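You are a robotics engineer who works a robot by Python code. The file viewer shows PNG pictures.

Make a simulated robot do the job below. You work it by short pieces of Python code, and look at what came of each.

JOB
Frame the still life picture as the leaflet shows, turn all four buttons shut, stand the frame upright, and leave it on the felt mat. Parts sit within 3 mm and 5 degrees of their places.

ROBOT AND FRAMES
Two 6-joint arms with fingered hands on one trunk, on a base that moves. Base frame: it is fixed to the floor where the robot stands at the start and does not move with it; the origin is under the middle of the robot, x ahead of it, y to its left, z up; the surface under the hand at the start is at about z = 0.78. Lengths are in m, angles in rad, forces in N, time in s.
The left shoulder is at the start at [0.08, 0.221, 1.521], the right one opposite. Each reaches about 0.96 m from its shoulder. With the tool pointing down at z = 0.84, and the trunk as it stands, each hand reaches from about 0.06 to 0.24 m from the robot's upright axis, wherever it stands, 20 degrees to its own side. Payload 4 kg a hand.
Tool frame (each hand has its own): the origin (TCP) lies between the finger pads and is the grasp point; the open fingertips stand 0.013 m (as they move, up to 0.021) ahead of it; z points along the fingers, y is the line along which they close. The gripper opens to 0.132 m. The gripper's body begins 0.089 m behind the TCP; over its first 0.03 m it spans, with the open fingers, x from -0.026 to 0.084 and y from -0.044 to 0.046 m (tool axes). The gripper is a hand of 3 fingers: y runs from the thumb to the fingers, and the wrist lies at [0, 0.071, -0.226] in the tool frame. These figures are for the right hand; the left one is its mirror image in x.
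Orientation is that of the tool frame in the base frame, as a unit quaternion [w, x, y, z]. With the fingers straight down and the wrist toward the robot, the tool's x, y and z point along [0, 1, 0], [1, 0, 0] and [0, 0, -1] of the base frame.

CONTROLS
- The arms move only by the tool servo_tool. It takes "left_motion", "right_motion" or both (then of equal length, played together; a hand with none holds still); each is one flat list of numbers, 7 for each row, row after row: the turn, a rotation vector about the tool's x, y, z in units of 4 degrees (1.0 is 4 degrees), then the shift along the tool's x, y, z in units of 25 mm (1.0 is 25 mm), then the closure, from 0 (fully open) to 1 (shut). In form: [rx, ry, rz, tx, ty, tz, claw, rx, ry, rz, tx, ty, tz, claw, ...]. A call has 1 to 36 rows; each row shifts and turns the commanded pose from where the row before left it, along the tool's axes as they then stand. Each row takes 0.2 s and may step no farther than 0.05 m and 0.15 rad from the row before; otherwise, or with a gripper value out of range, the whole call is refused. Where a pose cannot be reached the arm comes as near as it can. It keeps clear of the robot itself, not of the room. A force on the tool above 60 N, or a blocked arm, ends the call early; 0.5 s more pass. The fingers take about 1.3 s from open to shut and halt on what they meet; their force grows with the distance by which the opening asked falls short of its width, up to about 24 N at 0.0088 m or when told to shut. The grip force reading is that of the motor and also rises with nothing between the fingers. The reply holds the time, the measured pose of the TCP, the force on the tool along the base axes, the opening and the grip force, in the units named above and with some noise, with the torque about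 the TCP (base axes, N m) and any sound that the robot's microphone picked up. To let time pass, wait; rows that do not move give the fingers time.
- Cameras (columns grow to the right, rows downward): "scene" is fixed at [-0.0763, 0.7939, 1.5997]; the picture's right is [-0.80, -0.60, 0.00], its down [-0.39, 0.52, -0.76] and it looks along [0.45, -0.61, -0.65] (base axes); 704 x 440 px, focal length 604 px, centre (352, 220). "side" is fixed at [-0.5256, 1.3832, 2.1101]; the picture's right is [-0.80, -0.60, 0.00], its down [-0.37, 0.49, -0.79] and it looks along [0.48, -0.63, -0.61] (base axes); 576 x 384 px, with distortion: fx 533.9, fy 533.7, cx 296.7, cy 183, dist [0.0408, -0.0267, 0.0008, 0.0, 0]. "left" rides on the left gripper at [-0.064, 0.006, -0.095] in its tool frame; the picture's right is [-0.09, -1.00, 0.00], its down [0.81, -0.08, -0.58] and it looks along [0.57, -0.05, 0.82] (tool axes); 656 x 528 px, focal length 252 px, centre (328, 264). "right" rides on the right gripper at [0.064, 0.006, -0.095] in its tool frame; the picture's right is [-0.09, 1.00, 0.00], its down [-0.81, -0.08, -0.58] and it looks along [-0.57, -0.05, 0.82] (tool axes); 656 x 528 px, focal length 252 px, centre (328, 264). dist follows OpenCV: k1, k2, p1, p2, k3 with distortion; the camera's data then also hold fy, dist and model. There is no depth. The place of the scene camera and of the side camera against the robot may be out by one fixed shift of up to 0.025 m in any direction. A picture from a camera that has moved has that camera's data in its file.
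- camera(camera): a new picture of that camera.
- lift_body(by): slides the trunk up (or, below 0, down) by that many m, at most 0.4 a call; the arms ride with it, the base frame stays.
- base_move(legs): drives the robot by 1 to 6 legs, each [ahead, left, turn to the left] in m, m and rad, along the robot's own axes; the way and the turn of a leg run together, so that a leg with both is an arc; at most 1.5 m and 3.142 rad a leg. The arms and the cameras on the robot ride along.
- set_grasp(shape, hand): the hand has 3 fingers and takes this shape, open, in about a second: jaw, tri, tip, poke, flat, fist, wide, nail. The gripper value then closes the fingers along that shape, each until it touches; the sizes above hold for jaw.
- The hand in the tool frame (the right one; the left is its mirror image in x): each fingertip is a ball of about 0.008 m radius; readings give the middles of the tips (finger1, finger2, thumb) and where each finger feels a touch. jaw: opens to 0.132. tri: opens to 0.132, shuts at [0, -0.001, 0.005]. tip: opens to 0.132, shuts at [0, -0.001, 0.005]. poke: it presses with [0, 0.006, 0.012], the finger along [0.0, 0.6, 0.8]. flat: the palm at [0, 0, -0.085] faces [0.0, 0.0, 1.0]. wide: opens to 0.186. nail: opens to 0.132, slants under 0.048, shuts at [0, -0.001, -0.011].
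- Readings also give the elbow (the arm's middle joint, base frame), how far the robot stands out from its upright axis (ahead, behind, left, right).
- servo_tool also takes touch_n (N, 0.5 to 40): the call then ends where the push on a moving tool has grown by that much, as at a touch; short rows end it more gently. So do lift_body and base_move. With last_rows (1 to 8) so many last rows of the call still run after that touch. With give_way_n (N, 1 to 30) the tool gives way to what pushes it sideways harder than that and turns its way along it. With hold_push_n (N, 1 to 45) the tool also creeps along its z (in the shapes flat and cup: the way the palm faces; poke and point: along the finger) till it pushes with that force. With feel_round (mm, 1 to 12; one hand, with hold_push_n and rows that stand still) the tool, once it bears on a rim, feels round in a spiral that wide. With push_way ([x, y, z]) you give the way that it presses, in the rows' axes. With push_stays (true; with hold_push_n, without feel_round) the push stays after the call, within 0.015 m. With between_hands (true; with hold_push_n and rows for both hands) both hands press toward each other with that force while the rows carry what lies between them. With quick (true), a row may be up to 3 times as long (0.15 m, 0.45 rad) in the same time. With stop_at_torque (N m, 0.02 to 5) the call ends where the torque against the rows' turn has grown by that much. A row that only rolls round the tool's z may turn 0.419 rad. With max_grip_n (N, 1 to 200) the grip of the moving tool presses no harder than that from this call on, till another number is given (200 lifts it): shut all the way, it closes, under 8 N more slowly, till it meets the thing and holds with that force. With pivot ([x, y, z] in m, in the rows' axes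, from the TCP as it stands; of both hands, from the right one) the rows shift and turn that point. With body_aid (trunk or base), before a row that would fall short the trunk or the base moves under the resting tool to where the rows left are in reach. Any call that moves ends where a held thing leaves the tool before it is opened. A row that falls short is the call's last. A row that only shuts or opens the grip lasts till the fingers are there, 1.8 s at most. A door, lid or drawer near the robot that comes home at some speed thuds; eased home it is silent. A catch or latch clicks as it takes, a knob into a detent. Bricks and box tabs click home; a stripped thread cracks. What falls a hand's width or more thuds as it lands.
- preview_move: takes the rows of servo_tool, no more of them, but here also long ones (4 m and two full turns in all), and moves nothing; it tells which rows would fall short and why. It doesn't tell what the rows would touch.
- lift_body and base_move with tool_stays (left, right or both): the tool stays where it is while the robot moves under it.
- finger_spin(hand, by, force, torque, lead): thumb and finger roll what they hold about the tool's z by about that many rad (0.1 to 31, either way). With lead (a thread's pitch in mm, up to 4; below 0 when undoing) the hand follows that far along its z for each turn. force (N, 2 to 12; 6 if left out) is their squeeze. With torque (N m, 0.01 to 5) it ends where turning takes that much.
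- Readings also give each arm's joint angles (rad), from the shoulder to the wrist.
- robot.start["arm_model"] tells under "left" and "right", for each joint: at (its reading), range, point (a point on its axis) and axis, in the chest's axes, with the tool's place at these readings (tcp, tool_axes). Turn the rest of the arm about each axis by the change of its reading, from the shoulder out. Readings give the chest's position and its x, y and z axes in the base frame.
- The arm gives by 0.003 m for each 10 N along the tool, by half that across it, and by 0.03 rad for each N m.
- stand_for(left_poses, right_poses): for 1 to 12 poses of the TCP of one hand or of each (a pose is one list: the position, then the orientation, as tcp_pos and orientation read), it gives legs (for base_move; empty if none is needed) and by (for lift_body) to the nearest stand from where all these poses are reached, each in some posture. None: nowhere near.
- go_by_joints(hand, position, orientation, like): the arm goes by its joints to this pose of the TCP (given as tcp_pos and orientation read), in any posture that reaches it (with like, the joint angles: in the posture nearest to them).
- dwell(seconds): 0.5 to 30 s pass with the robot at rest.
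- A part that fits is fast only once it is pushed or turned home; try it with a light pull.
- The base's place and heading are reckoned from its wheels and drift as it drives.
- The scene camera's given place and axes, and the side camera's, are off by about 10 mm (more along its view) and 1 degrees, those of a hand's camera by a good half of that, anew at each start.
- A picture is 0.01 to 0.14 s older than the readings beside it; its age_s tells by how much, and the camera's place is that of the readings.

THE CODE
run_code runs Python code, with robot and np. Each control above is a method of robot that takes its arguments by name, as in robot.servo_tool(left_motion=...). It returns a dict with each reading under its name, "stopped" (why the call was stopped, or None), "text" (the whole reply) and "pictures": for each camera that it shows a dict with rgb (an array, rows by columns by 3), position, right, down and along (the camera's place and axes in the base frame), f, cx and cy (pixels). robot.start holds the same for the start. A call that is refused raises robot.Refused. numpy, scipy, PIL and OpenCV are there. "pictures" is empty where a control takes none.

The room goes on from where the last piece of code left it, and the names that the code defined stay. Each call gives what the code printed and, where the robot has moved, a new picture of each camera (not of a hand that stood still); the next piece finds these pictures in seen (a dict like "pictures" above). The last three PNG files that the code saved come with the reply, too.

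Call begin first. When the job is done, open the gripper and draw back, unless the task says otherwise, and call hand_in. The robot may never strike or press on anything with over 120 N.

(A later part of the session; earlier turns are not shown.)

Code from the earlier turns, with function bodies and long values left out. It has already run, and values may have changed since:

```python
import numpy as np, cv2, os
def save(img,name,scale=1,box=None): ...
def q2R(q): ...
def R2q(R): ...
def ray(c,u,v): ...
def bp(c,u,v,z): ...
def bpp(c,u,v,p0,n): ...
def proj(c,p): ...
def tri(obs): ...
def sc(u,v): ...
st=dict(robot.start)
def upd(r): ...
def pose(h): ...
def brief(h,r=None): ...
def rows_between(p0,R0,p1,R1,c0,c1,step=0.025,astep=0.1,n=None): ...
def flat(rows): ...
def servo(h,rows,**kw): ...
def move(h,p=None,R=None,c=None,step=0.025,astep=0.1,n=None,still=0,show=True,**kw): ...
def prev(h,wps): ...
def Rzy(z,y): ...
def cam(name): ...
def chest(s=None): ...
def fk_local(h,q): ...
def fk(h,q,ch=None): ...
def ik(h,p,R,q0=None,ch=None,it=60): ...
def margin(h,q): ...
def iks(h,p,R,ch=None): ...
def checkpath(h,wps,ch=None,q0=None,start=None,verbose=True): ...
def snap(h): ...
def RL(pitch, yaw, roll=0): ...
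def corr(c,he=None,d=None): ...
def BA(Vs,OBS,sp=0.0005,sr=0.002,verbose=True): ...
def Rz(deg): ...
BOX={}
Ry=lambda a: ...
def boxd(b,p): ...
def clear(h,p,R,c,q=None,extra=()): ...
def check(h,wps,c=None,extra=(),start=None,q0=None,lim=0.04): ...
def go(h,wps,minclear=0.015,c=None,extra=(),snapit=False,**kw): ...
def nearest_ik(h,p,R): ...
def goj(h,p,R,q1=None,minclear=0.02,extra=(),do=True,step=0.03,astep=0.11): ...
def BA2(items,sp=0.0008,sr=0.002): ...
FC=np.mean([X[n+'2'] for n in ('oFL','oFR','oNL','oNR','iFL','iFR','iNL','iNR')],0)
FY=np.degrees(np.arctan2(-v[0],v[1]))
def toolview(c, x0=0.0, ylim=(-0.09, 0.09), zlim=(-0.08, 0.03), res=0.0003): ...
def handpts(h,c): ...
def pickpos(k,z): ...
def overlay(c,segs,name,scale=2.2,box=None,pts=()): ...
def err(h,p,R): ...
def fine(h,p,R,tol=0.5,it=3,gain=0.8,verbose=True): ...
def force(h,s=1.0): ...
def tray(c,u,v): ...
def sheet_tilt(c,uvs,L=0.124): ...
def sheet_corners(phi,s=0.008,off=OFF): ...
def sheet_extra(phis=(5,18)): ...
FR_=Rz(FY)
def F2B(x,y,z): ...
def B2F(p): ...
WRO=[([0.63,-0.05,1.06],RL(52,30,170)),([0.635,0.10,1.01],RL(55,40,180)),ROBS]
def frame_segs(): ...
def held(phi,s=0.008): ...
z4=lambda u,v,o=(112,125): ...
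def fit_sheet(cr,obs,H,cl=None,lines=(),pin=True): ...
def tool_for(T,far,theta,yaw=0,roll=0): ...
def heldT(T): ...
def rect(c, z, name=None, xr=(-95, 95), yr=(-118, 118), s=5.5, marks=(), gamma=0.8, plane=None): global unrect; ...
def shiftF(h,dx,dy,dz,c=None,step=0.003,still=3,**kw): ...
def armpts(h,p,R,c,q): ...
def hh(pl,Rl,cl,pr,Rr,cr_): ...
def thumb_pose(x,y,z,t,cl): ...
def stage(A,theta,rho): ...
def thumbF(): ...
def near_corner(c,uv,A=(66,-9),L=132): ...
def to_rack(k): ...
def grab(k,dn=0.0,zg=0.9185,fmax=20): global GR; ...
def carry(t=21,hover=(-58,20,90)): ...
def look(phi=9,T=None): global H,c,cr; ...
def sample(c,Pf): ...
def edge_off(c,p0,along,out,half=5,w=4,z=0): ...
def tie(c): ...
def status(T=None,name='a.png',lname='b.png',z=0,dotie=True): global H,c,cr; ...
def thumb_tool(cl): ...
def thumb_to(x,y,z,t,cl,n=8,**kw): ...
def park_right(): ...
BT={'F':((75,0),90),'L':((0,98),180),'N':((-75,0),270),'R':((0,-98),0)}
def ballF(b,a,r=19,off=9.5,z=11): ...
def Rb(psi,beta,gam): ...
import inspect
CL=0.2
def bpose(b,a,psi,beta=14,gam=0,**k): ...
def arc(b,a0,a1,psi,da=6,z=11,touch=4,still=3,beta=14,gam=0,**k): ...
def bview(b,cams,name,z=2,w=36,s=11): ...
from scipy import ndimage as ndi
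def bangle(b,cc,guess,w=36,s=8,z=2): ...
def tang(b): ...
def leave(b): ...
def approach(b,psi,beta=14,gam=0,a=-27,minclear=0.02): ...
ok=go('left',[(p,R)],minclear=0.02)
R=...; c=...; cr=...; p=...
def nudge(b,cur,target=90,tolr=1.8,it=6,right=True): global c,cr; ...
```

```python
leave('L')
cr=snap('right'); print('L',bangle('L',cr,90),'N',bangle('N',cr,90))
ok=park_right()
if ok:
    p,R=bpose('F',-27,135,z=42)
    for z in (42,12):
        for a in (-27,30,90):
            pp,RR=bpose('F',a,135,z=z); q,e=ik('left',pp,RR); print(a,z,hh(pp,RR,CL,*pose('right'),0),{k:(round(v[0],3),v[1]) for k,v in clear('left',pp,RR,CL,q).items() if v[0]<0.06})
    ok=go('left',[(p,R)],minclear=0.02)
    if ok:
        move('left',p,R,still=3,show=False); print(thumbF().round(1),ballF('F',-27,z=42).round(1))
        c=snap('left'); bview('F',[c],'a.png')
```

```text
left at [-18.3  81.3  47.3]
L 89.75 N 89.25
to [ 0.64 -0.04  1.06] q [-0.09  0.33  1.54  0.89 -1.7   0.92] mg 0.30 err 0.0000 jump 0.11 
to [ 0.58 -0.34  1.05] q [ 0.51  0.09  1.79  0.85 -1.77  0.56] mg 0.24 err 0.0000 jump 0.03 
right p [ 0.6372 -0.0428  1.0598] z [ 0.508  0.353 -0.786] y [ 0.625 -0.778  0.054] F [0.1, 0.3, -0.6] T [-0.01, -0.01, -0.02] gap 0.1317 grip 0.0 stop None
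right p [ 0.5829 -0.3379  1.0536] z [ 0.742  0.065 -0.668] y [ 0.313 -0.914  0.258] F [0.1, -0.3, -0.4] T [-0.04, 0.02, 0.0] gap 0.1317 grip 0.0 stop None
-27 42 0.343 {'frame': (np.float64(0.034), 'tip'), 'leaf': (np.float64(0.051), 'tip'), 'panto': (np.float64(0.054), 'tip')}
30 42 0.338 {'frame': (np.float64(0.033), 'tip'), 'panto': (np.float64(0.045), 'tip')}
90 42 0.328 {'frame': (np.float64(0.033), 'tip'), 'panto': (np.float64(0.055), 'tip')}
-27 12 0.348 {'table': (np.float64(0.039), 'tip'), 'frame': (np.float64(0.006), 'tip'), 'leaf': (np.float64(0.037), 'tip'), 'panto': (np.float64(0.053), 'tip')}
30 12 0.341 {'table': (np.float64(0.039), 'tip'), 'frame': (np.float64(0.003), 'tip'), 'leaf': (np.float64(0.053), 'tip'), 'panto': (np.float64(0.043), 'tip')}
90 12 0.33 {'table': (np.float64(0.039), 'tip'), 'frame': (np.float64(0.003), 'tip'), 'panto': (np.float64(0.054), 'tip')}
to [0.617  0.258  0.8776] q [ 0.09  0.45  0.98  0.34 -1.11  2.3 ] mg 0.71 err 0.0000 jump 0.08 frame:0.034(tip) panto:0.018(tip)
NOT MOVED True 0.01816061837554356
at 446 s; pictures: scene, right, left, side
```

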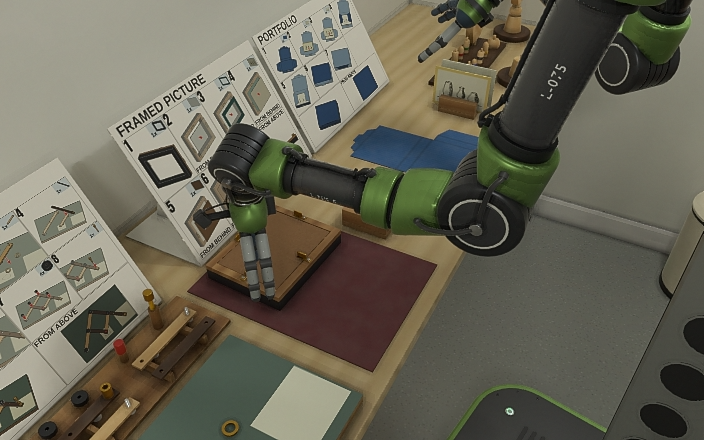

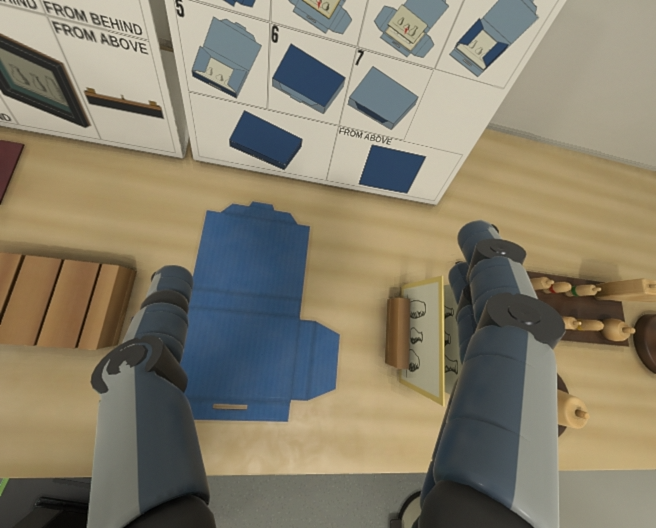

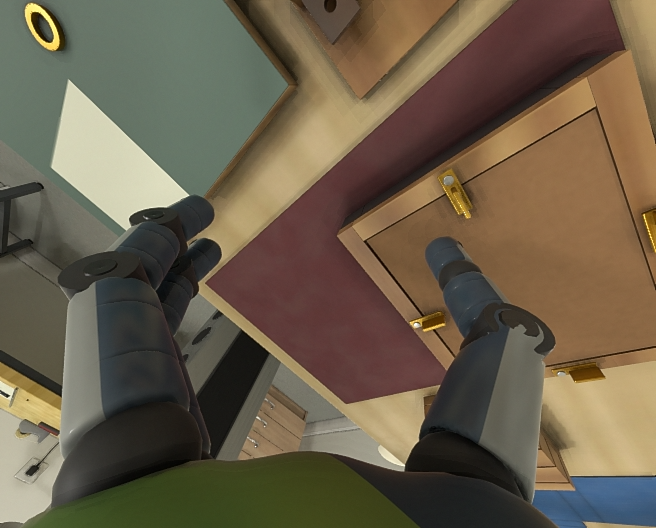

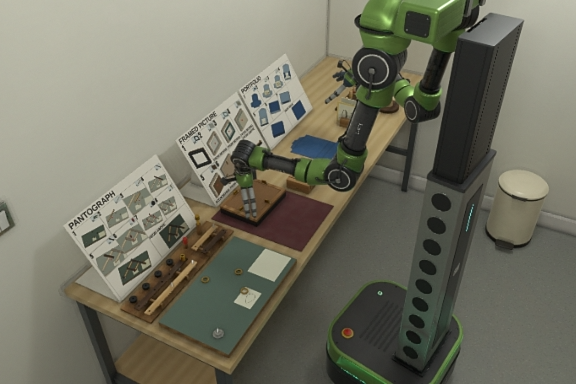

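```python
p,R=bpose('F',-27,135,z=42)
pm=F2B(10,15,47)-R@thumb_tool(CL)
ok=go('left',[(pm,R),(p,R)],minclear=0.02)
if ok:
    move('left',p,R,still=3,show=False); print(thumbF().round(1),ballF('F',-27,z=42).round(1))
    c=snap('left'); bview('F',[c],'a.png')
```

```text
to [0.5353 0.2497 0.8826] q [ 0.08  0.18  1.38  0.32 -1.23  2.35] mg 0.66 err 0.0000 jump 0.04 frame:0.038(tip)
to [0.617  0.258  0.8776] q [ 0.09  0.45  0.98  0.34 -1.11  2.3 ] mg 0.66 err 0.0000 jump 0.09 frame:0.034(tip)
left p [0.5358 0.2521 0.8822] z [-0.197  0.146 -0.97 ] y [-0.772  0.587  0.245] F [0.0, -0.2, -0.6] T [0.0, -0.04, -0.01] gap 0.1071 grip 0.0 stop None
left p [0.6168 0.2586 0.8762] z [-0.197  0.146 -0.97 ] y [-0.772  0.587  0.245] F [0.3, 0.3, 0.0] T [0.03, 0.03, 0.01] gap 0.1071 grip 0.1 stop None
[91.4 13.1 41.4] [92.1 12.6 42. ]
at 450 s; pictures: scene, left, side, a.png
```

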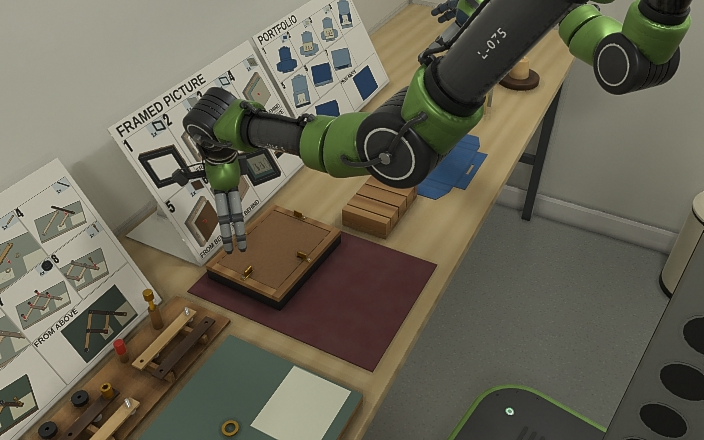

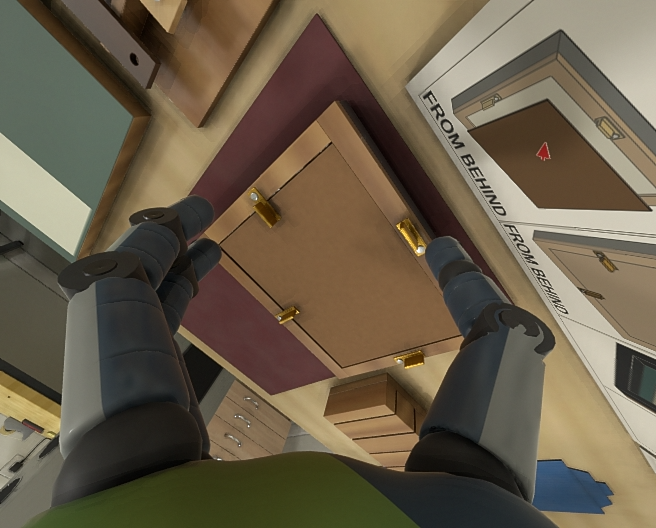

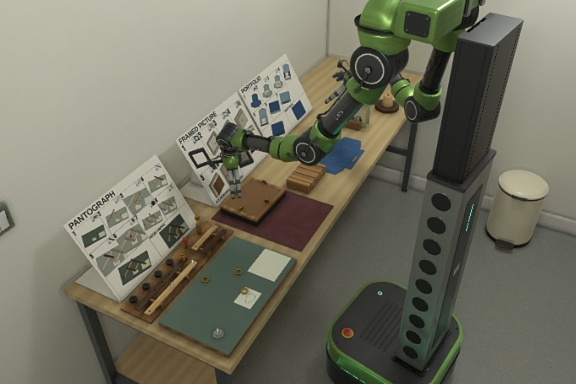

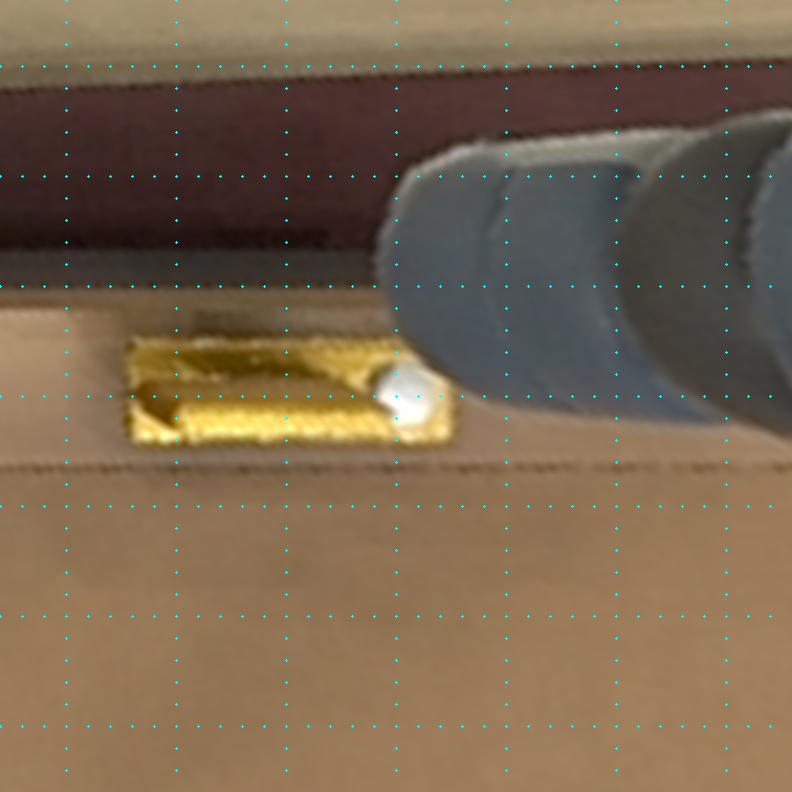

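```python
p,R=bpose('F',-27,135,z=12)
r=move('left',p,R,step=0.005,still=3,touch_n=3); print(thumbF().round(1))
if not r['stopped']:
    r=arc('F',-27,72,135,z=12,r=20)
c=snap('left'); print(bangle('F',c,72),tang('F'))
bview('F',[c],'a.png')
```

```text
left p [0.6167 0.2556 0.8497] z [-0.184  0.146 -0.972] y [-0.768  0.595  0.235] F [-0.1, 0.8, -1.4] T [0.02, -0.03, 0.0] gap 0.1071 grip 0.0 stop None
[91.  10.9 14.9]
arc F 72 stop None thumb [57.4 17.2 12.3] want [58.9 15.2 12. ] F [0.61 0.45 0.79] [None, None, [0.0062, -0.0668, 0.0079]]
75.5 (np.float64(67.7), np.float64(24.7))
at 456 s; pictures: scene, left, side, a.png
```

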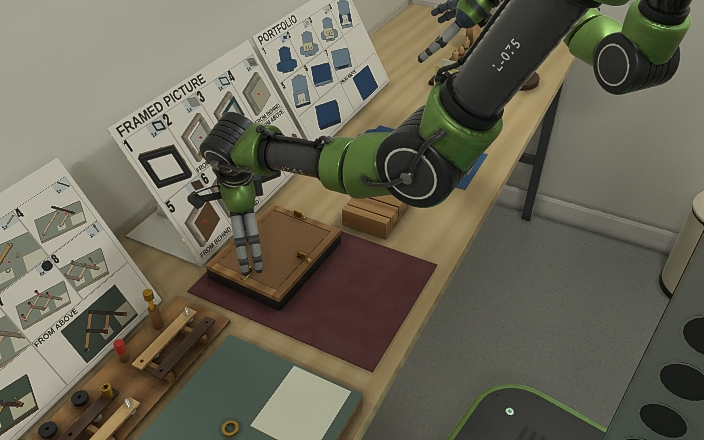

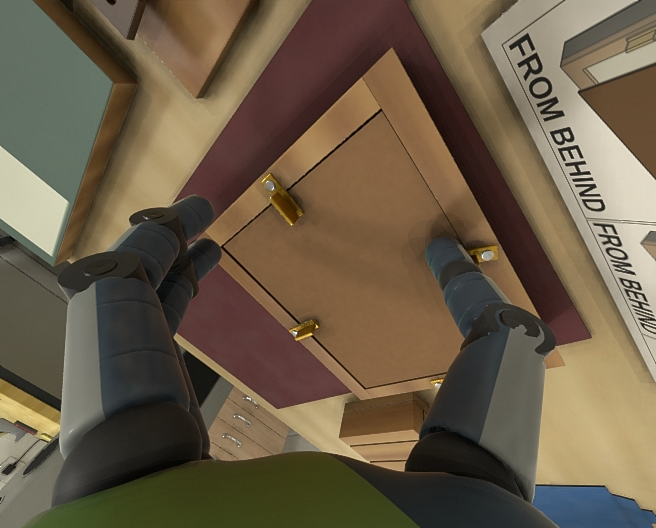

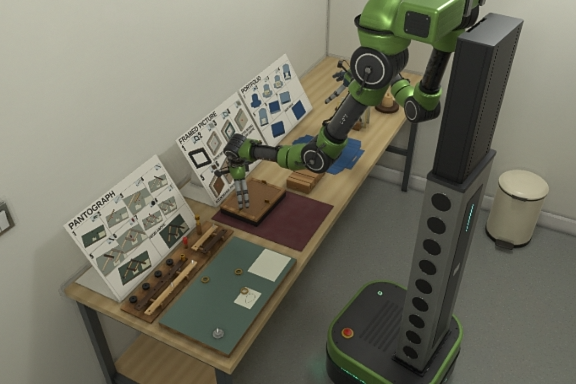

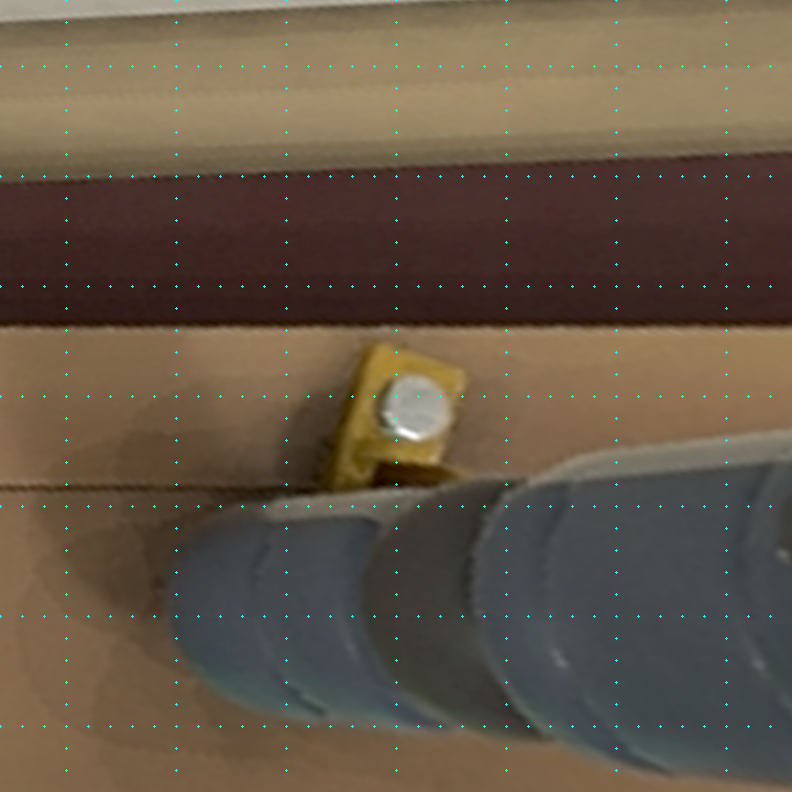

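```python
RNG={'F':(-4,5)}
def bangle(b,cc,guess,w=36,s=8,z=2,rng=None):
    (px,py),a0=BT[b]
    r0,r1=rng or RNG.get(b,(5,20))
    im=rect(cc,z,None,xr=(px-w,px+w),yr=(py-w,py+w),s=s,gamma=1.0).astype(float)
    Rr_,G,B=im[...,0],im[...,1],im[...,2]
    gold=np.clip((G-B)/(G+B+10),0,1)
    rm=(r0+r1)/2
    def prof(th,half=14):
        t=np.radians(a0+th); u=np.array([np.cos(t),np.sin(t)]); v=np.array([-u[1],u[0]])
        tg=np.radians(a0+guess); cen=rm*np.array([np.cos(tg),np.sin(tg)])
        rr=np.arange(r0,r1,0.25)-rm; oo=np.arange(-half,half,0.125)
        P=cen+rr[:,None,None]*u+oo[None,:,None]*v
        return ndi.map_coordinates(gold,[(w-P[...,0])*s,(w-P[...,1])*s],order=1).mean(0)
    ths=np.arange(guess-25,guess+25,0.25); sc=[(np.diff(prof(t))**2).sum() for t in ths]
    return ths[int(np.argmax(ndi.gaussian_filter1d(sc,3)))]
print(bangle('F',c,72))
cur=nudge('F',72,target=86,right=False,it=4)
bview('F',[c],'a.png')
```

```text
70.75
nudge 2.0 -> 79.75 None (np.float64(71.0), np.float64(21.3)) [59.9 15.  12.1] [-0.93  1.1   1.47] None
nudge 1.1 -> 87.5 None (np.float64(80.5), np.float64(20.3)) [58.7 12.1 12.4] [ 0.2   0.99 -0.19] None
at 459 s; pictures: scene, left, side, a.png
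```

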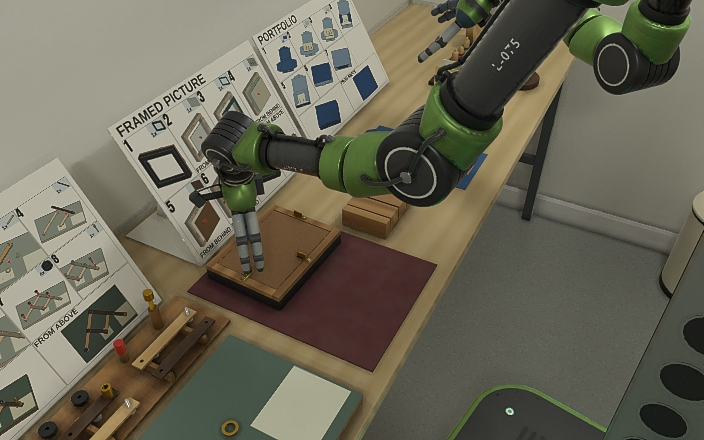

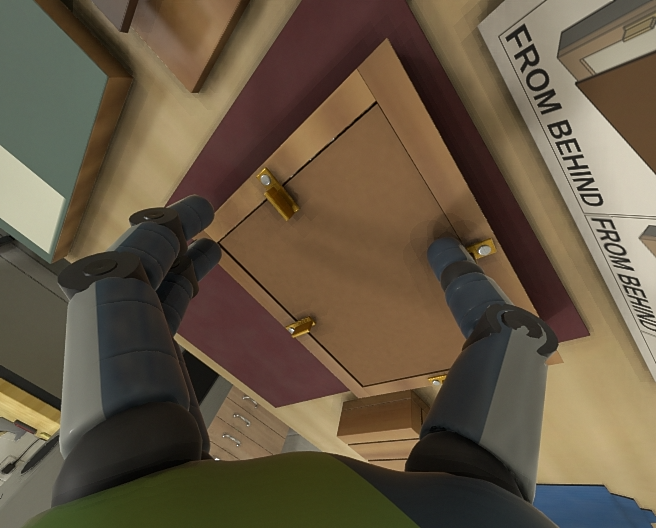

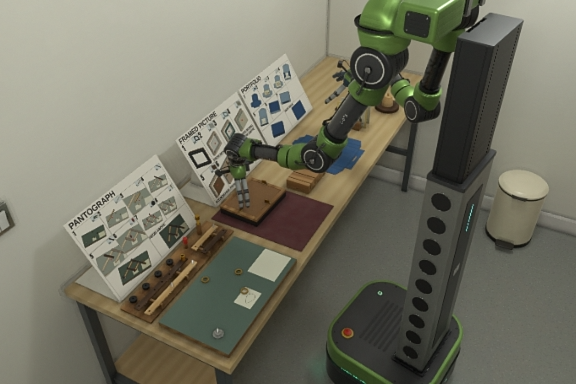

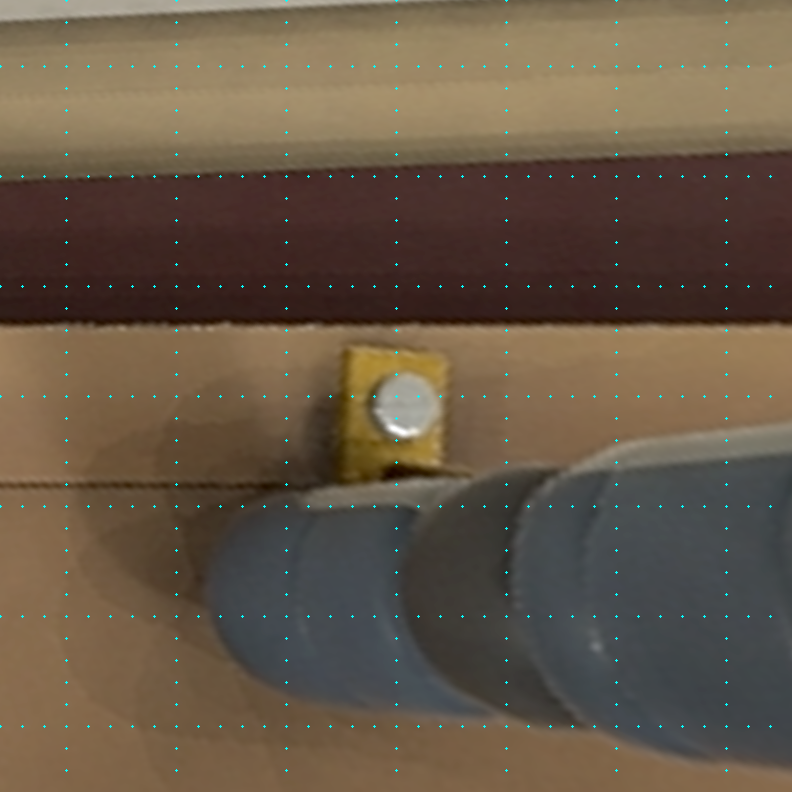

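```python
cur=nudge('F',87,target=90,right=False,it=2,tolr=1.8)
leave('F')
c=snap('left'); print('F',bangle('F',c,90,rng=(5,20)),'L',bangle('L',c,90))
bview('F',[c],'a.png')
```

```text
nudge 0.5 -> 87.0 None (np.float64(78.5), np.float64(21.3)) [58.  12.9 11.9] [0.79 0.65 1.19] None
nudge 0.5 -> 91.5 None (np.float64(80.3), np.float64(22.1)) [56.8 12.5 12. ] [0.14 0.49 0.48] None
left at [55.9 19.6 46.6]
F 89.5 L 89.75
at 463 s; pictures: scene, left, side, a.png
```

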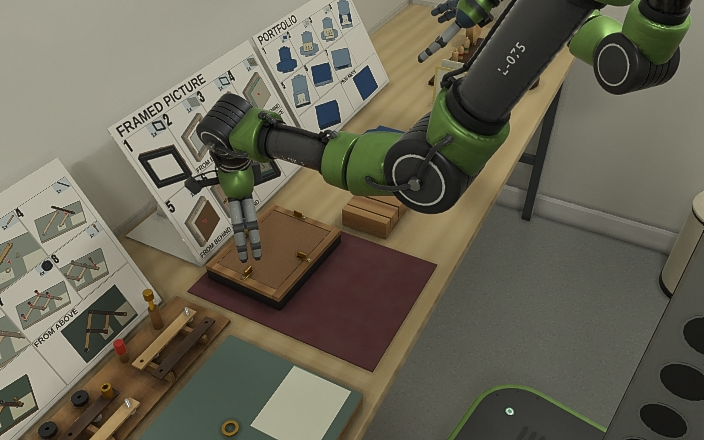

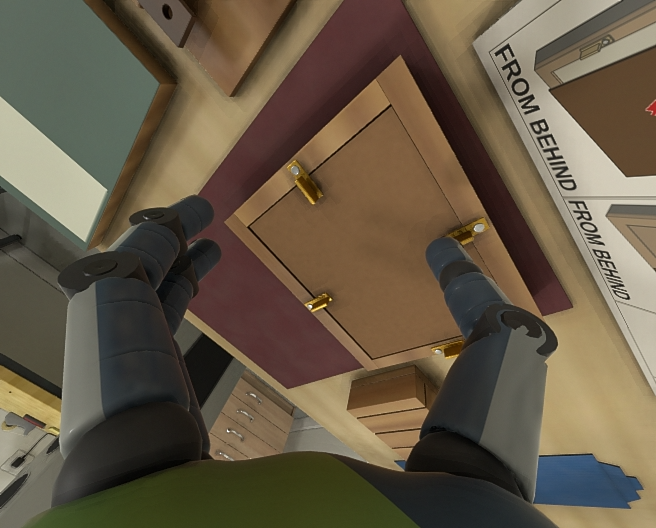

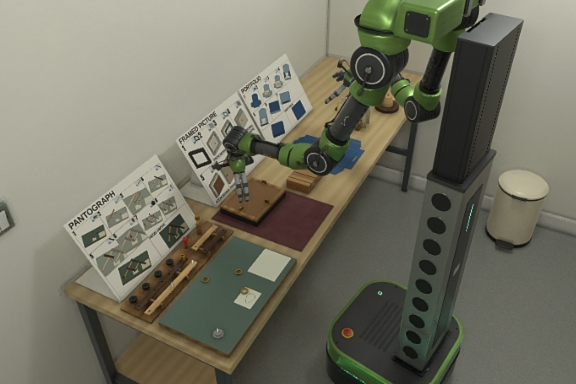

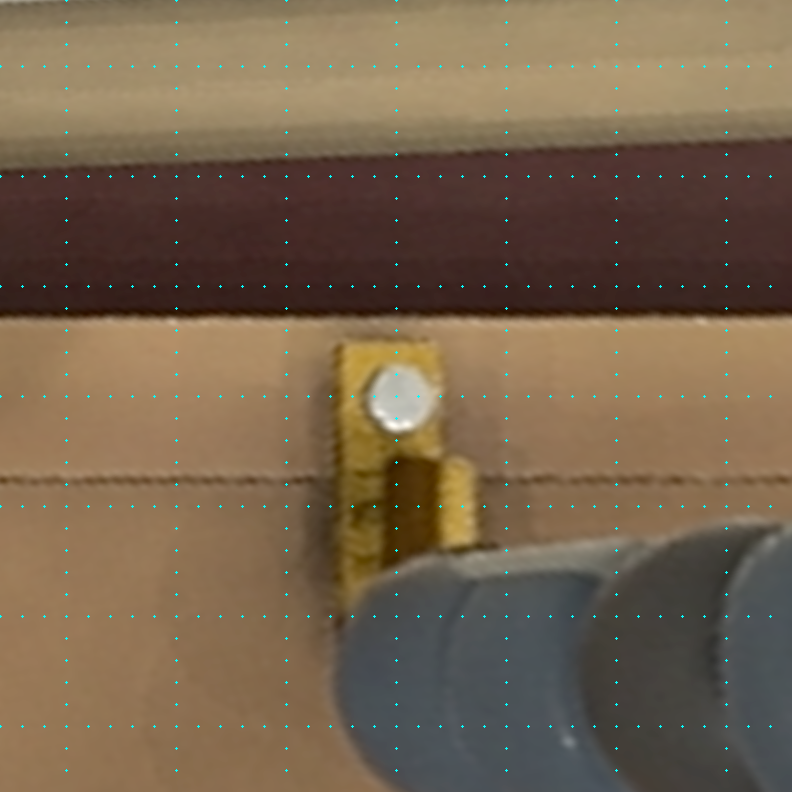

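```python
PS=122
p,R=bpose('R',-27,PS,z=44)
print(hh(p,R,CL,*pose('right'),0))
ok=go('left',[(p,R)],minclear=0.02)
if ok:
    move('left',p,R,still=3,show=False); print(thumbF().round(1),ballF('R',-27,z=44).round(1))
    p,R=bpose('R',-27,PS,z=12)
    r=move('left',p,R,step=0.005,still=3,touch_n=3); print(thumbF().round(1))
    if not r['stopped']:
        r=arc('R',-27,70,PS,z=12,r=20)
    c=snap('left'); print(bangle('R',c,72),bangle('R',c,72,rng=(-4,5)),tang('R'))
    bview('R',[c],'a.png')
```

```text
0.29
to [0.5641 0.1308 0.8796] q [-0.16  0.29  1.21  0.32 -1.18  2.35] mg 0.65 err 0.0000 jump 0.03 frame:0.036(tip)
left p [0.5645 0.1308 0.8781] z [-0.154  0.194 -0.969] y [-0.615  0.749  0.247] F [0.6, 0.0, 0.1] T [0.01, 0.02, 0.02] gap 0.1061 grip 0.1 stop None
[  12.  -115.5   44.7] [  12.6 -115.1   44. ]
left p [0.5641 0.13   0.8488] z [-0.153  0.186 -0.971] y [-0.617  0.749  0.241] F [-1.4, 0.6, -0.4] T [-0.02, 0.0, -0.01] gap 0.1061 grip 0.0 stop None
[  12.2 -115.3   14. ]
arc R 70 stop None thumb [ 15.6 -82.2  12.4] want [ 15.8 -82.5  12. ] F [ 0.23 -0.47  0.22] [None, None, [0.0048, -0.0559, 0.0052]]
69.0 68.75 (np.float64(70.0), np.float64(22.2))
at 473 s; pictures: scene, left, side, a.png
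```

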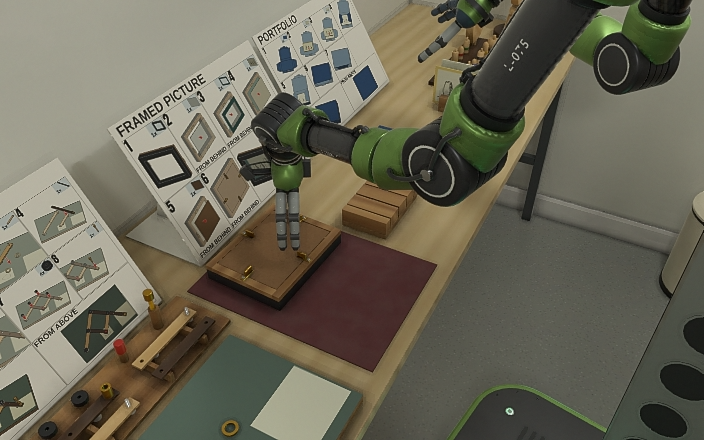

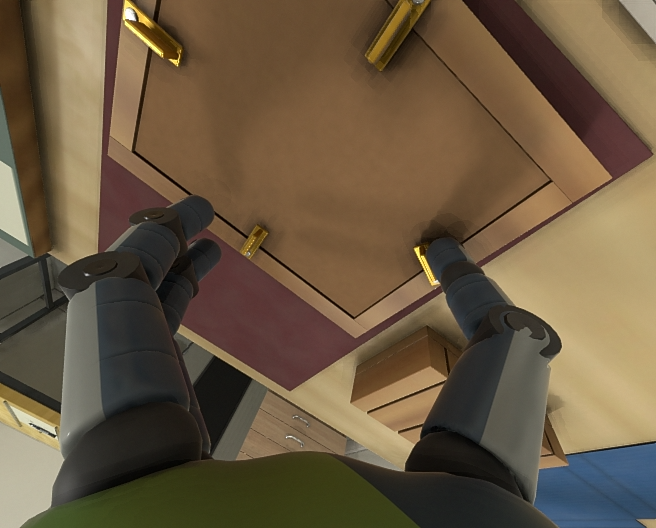

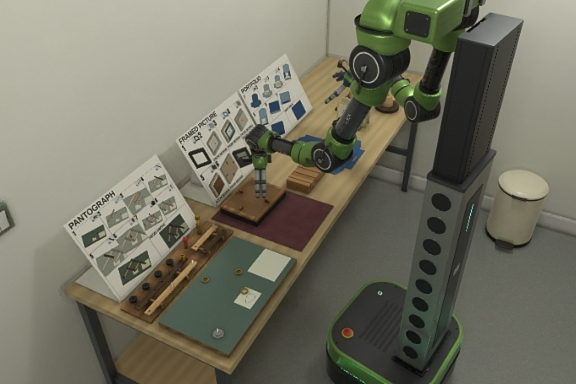

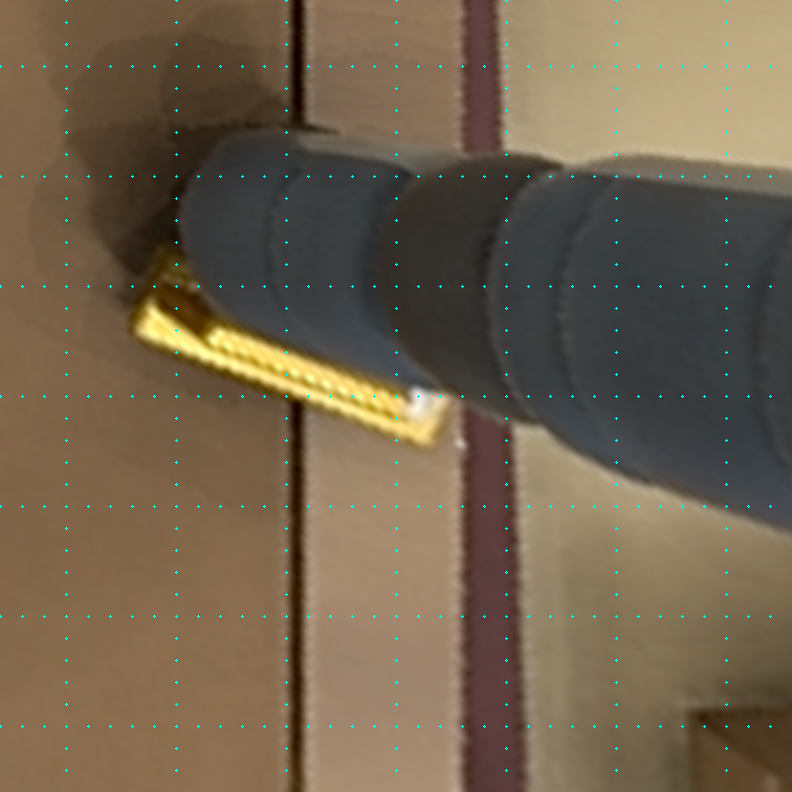

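```python
RNG['R']=(10,22)
cur=nudge('R',69,target=90,right=False,it=8,tolr=1.8)
bview('R',[c],'a.png')
```

```text
nudge 2.0 -> 73.25 None (np.float64(75.6), np.float64(22.2)) [ 14.  -80.7  12.7] [ 0.4  -0.59  0.28] None
nudge 2.0 -> 79.25 None (np.float64(74.8), np.float64(21.5)) [ 14.  -81.7  11.5] [ 0.66 -0.02  0.  ] None
nudge 1.9 -> 81.75 None (np.float64(84.9), np.float64(20.4)) [ 10.8 -80.7  12.2] [ 0.98 -0.14 -0.24] None
nudge 1.4 -> 83.25 None (np.float64(91.9), np.float64(19.1)) [  8.7 -81.    9.1] [0.85 0.05 0.69] None
nudge 1.2 -> 84.25 None (np.float64(91.2), np.float64(19.9)) [  8.9 -80.2  12.2] [ 1.29 -0.48 -0.67] None
nudge 1.0 -> 81.75 None (np.float64(92.5), np.float64(21.9)) [  8.4 -77.7  10. ] [ 1.95 -0.53  0.54] None
nudge 1.4 -> 80.0 None (np.float64(101.3), np.float64(19.4)) [  5.7 -79.5  10.7] [ 1.36  0.01 -0.2 ] None
nudge 1.7 -> 82.5 None (np.float64(102.7), np.float64(20.7)) [  5.  -77.9  12.6] [ 1.38 -0.24  0.21] None
at 484 s; pictures: scene, left, side, a.png
```

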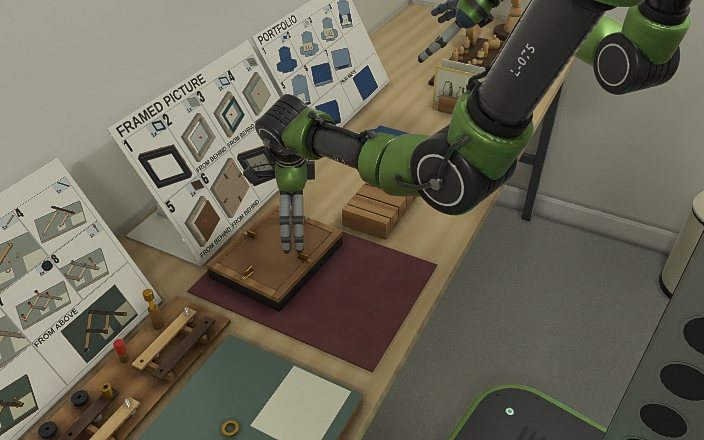

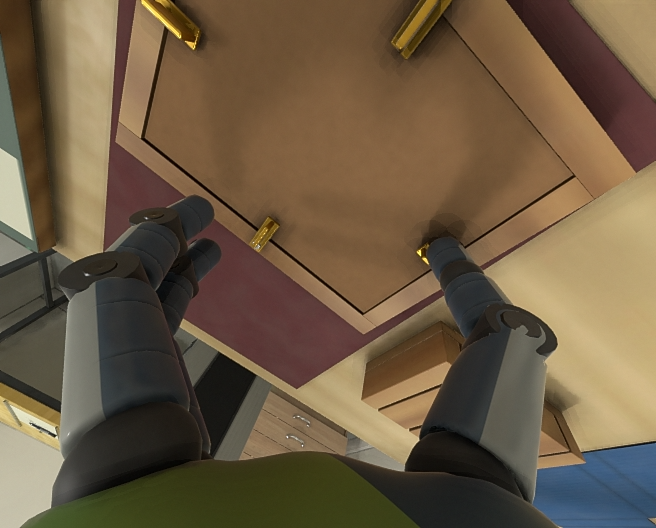

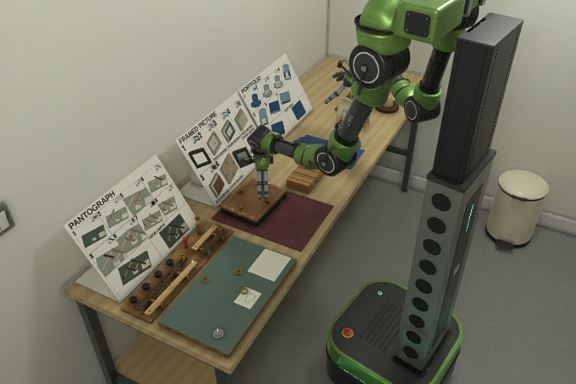

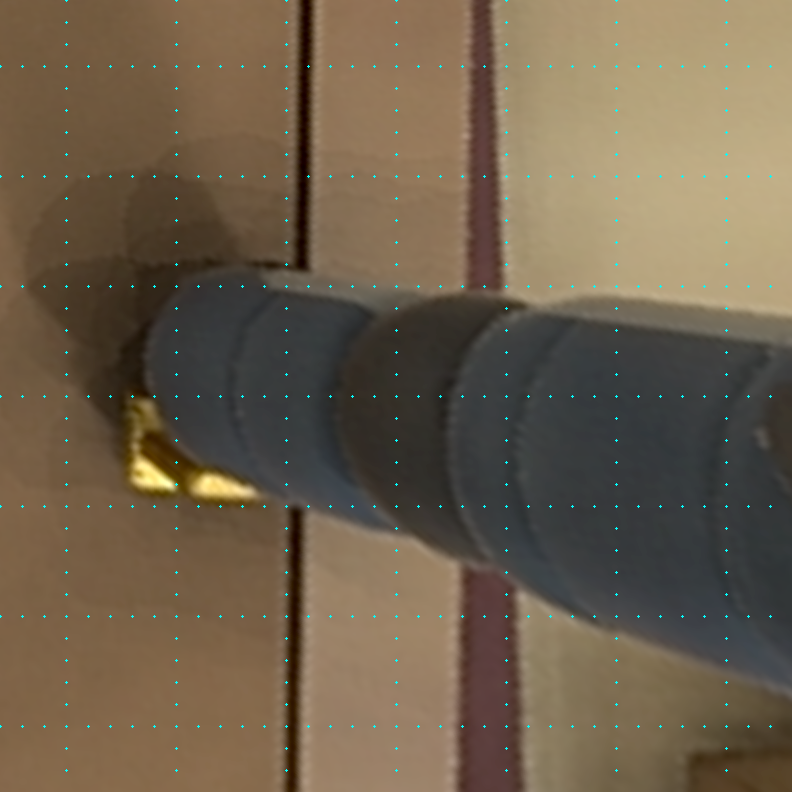

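```python
leave('R')
p0,R0=pose('left')
pm=F2B(10,-50,75)-R0@thumb_tool(CL)
go('left',[(pm,R0)],still=3)
c=snap('left')
rect(c,0,'a.png',xr=(-115,95),yr=(-130,130),s=5,marks=[s[0] for s in frame_segs()])
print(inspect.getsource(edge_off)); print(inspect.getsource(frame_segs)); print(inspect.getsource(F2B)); print(WRO)
```

```text
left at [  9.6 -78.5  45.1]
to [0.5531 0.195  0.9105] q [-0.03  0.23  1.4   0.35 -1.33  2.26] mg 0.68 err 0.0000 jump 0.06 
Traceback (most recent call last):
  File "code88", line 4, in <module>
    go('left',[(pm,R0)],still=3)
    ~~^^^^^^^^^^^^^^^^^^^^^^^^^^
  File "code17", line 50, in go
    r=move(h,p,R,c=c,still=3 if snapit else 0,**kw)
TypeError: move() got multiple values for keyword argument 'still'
at 486 s; pictures: scene, left, side
```

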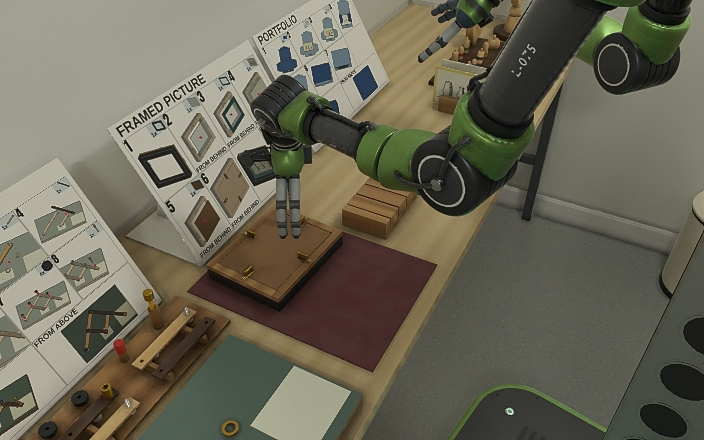

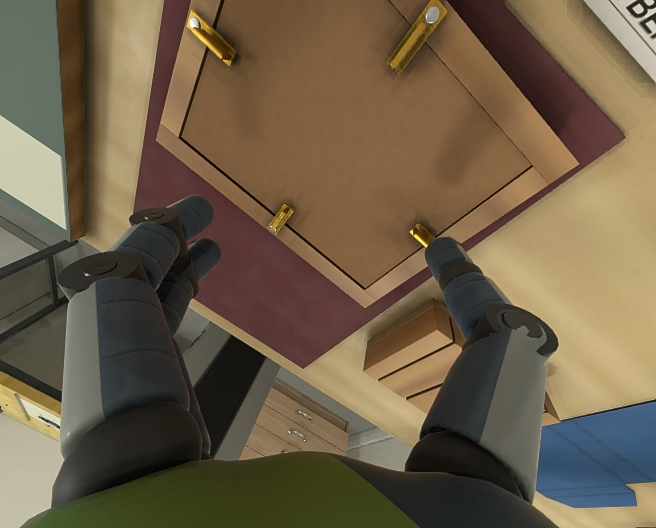

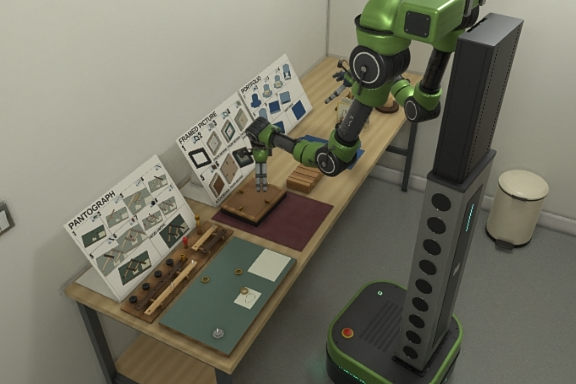

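```python
p0,R0=pose('left')
pm=F2B(35,-62,85)-R0@thumb_tool(CL)
go('left',[(pm,R0)],snapit=True)
c=snap('left')
rect(c,0,'a.png',xr=(-115,95),yr=(-130,130),s=5,marks=[s[0] for s in frame_segs()])
print(WRO)
```

```text
to [0.5794 0.1863 0.9205] q [-0.05  0.3   1.32  0.34 -1.32  2.27] mg 0.68 err 0.0000 jump 0.03 
left p [0.5796 0.1862 0.9224] z [-0.153  0.186 -0.971] y [-0.617  0.749  0.241] F [-0.2, 0.2, 0.8] T [-0.02, 0.0, 0.01] gap 0.1054 grip 0.1 stop None
[([0.63, -0.05, 1.06], array([[ 0.5852,  0.6109,  0.5332],
       [ 0.5384, -0.7845,  0.3078],
       [ 0.6063,  0.1069, -0.788 ]])), ([0.635, 0.1, 1.01], array([[ 0.6275,  0.6428,  0.4394],
       [ 0.5265, -0.766 ,  0.3687],
       [ 0.5736,  0.    , -0.8192]])), ([0.625, 0.185, 0.965], array([[ 0.6087,  0.6691,  0.4263],
       [ 0.5481, -0.7431,  0.3838],
       [ 0.5736,  0.    , -0.8192]]))]
at 487 s; pictures: scene, left, side, a.png
```

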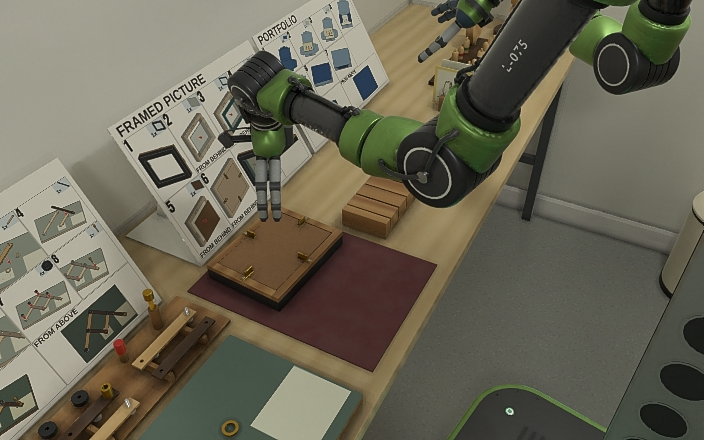

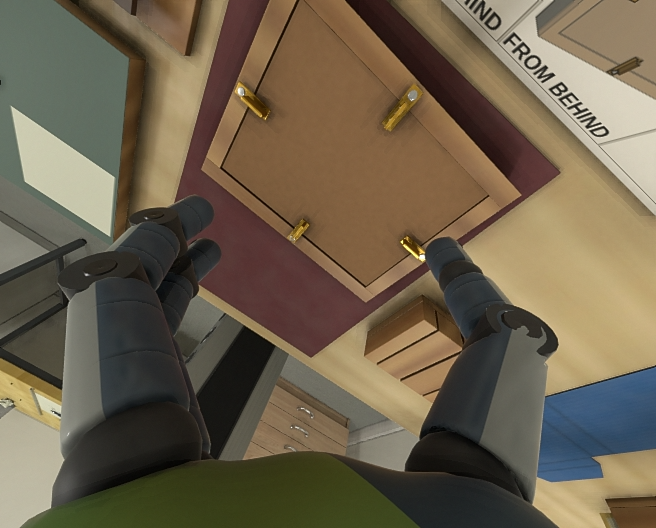

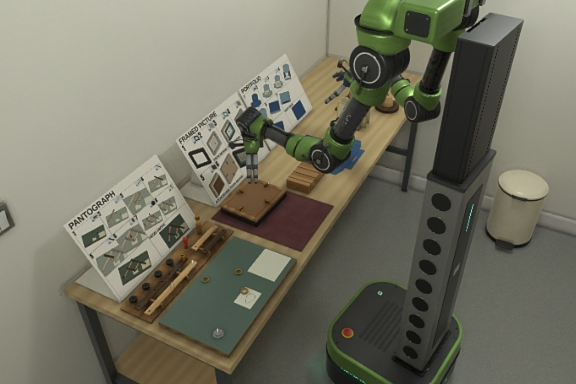

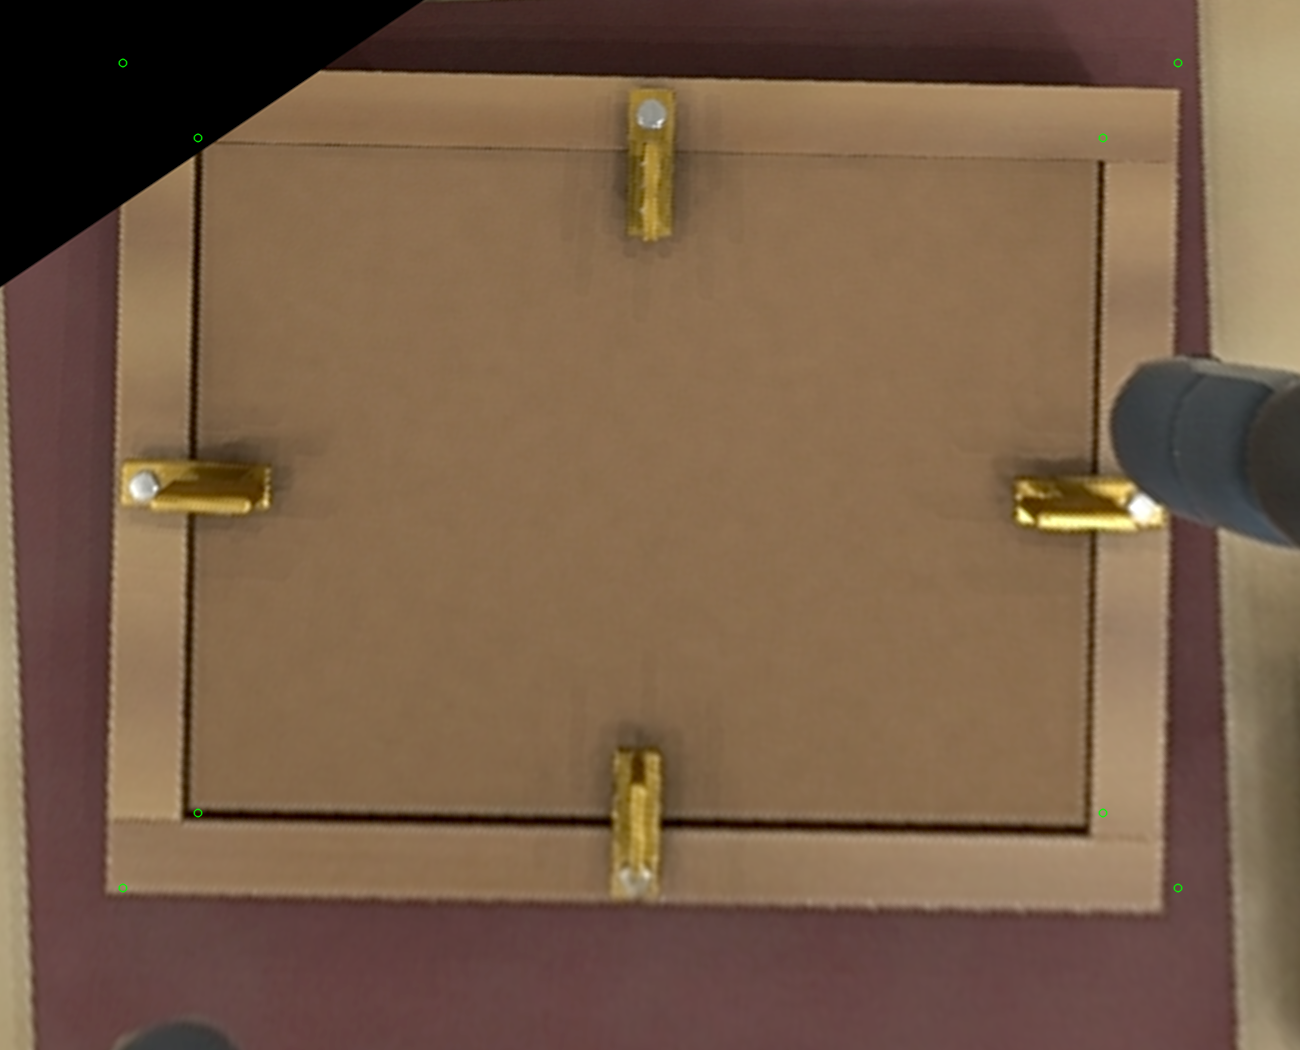

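```python
def setframe(dx,dy,dyaw):
    global FC,FY,FR_
    FC=F2B(dx,dy,0); FY=FY+dyaw; FR_=Rz(FY)
    BOX['frame']=(FC-np.array([0,0,0.0175]),FR_,np.array([0.0825,0.1055,0.0175]))
setframe(-3.1,1.4,-1.15)
print(FC,FY,[ (b,bangle(b,c,90,rng=(8,21))) for b in 'FLNR'])
print([(j['range']) for j in robot.start['arm_model']['left']['joints']] if 'joints' in robot.start['arm_model']['left'] else robot.start['arm_model']['left'])
```

```text
[0.5713 0.1983 0.8165] 6.311469724682537 [('F', np.float64(89.75)), ('L', np.float64(89.5)), ('N', np.float64(88.25)), ('R', np.float64(90.0))]
{'at': [-0.00017, 0.63879, 0.0, 0.99117, -0.00035, -1.82544, -0.00122], 'range': [[-1.8675, 1.8675], [-1.15192, 2.16421], [0.0, 0.0], [0.03491, 2.56563], [-2.86234, 2.86234], [-2.00713, 2.00713], [-3.00197, 3.00197]], 'point': [[0.0737, 0.2208, 0.1041], [0.0741, 0.2208, 0.0004], [0.1415, 0.2208, -0.0896], [0.3292, 0.2207, -0.277], [0.4408, 0.2207, -0.3079], [0.673, 0.2207, -0.2933], [0.6596, 0.2207, -0.362]], 'axis': [[-0.0039, 0.0, 1.0], [-0.0001, -1.0, 0.0], [0.0, 0.0, 0.0], [-0.0001, -1.0, 0.0], [-0.998, 0.0001, -0.0631], [-0.0001, -1.0, -0.0005], [0.1903, -0.0005, 0.9817]], 'slides': [False, False, False, False, False, False, False], 'tcp': [0.7206, 0.2207, -0.5249], 'tool_axes': [[0.0013, 1.0, 0.0002], [0.8744, -0.0013, 0.4852], [0.4852, -0.0004, -0.8744]]}
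at 487 s; pictures: none, as the robot has not moved
```

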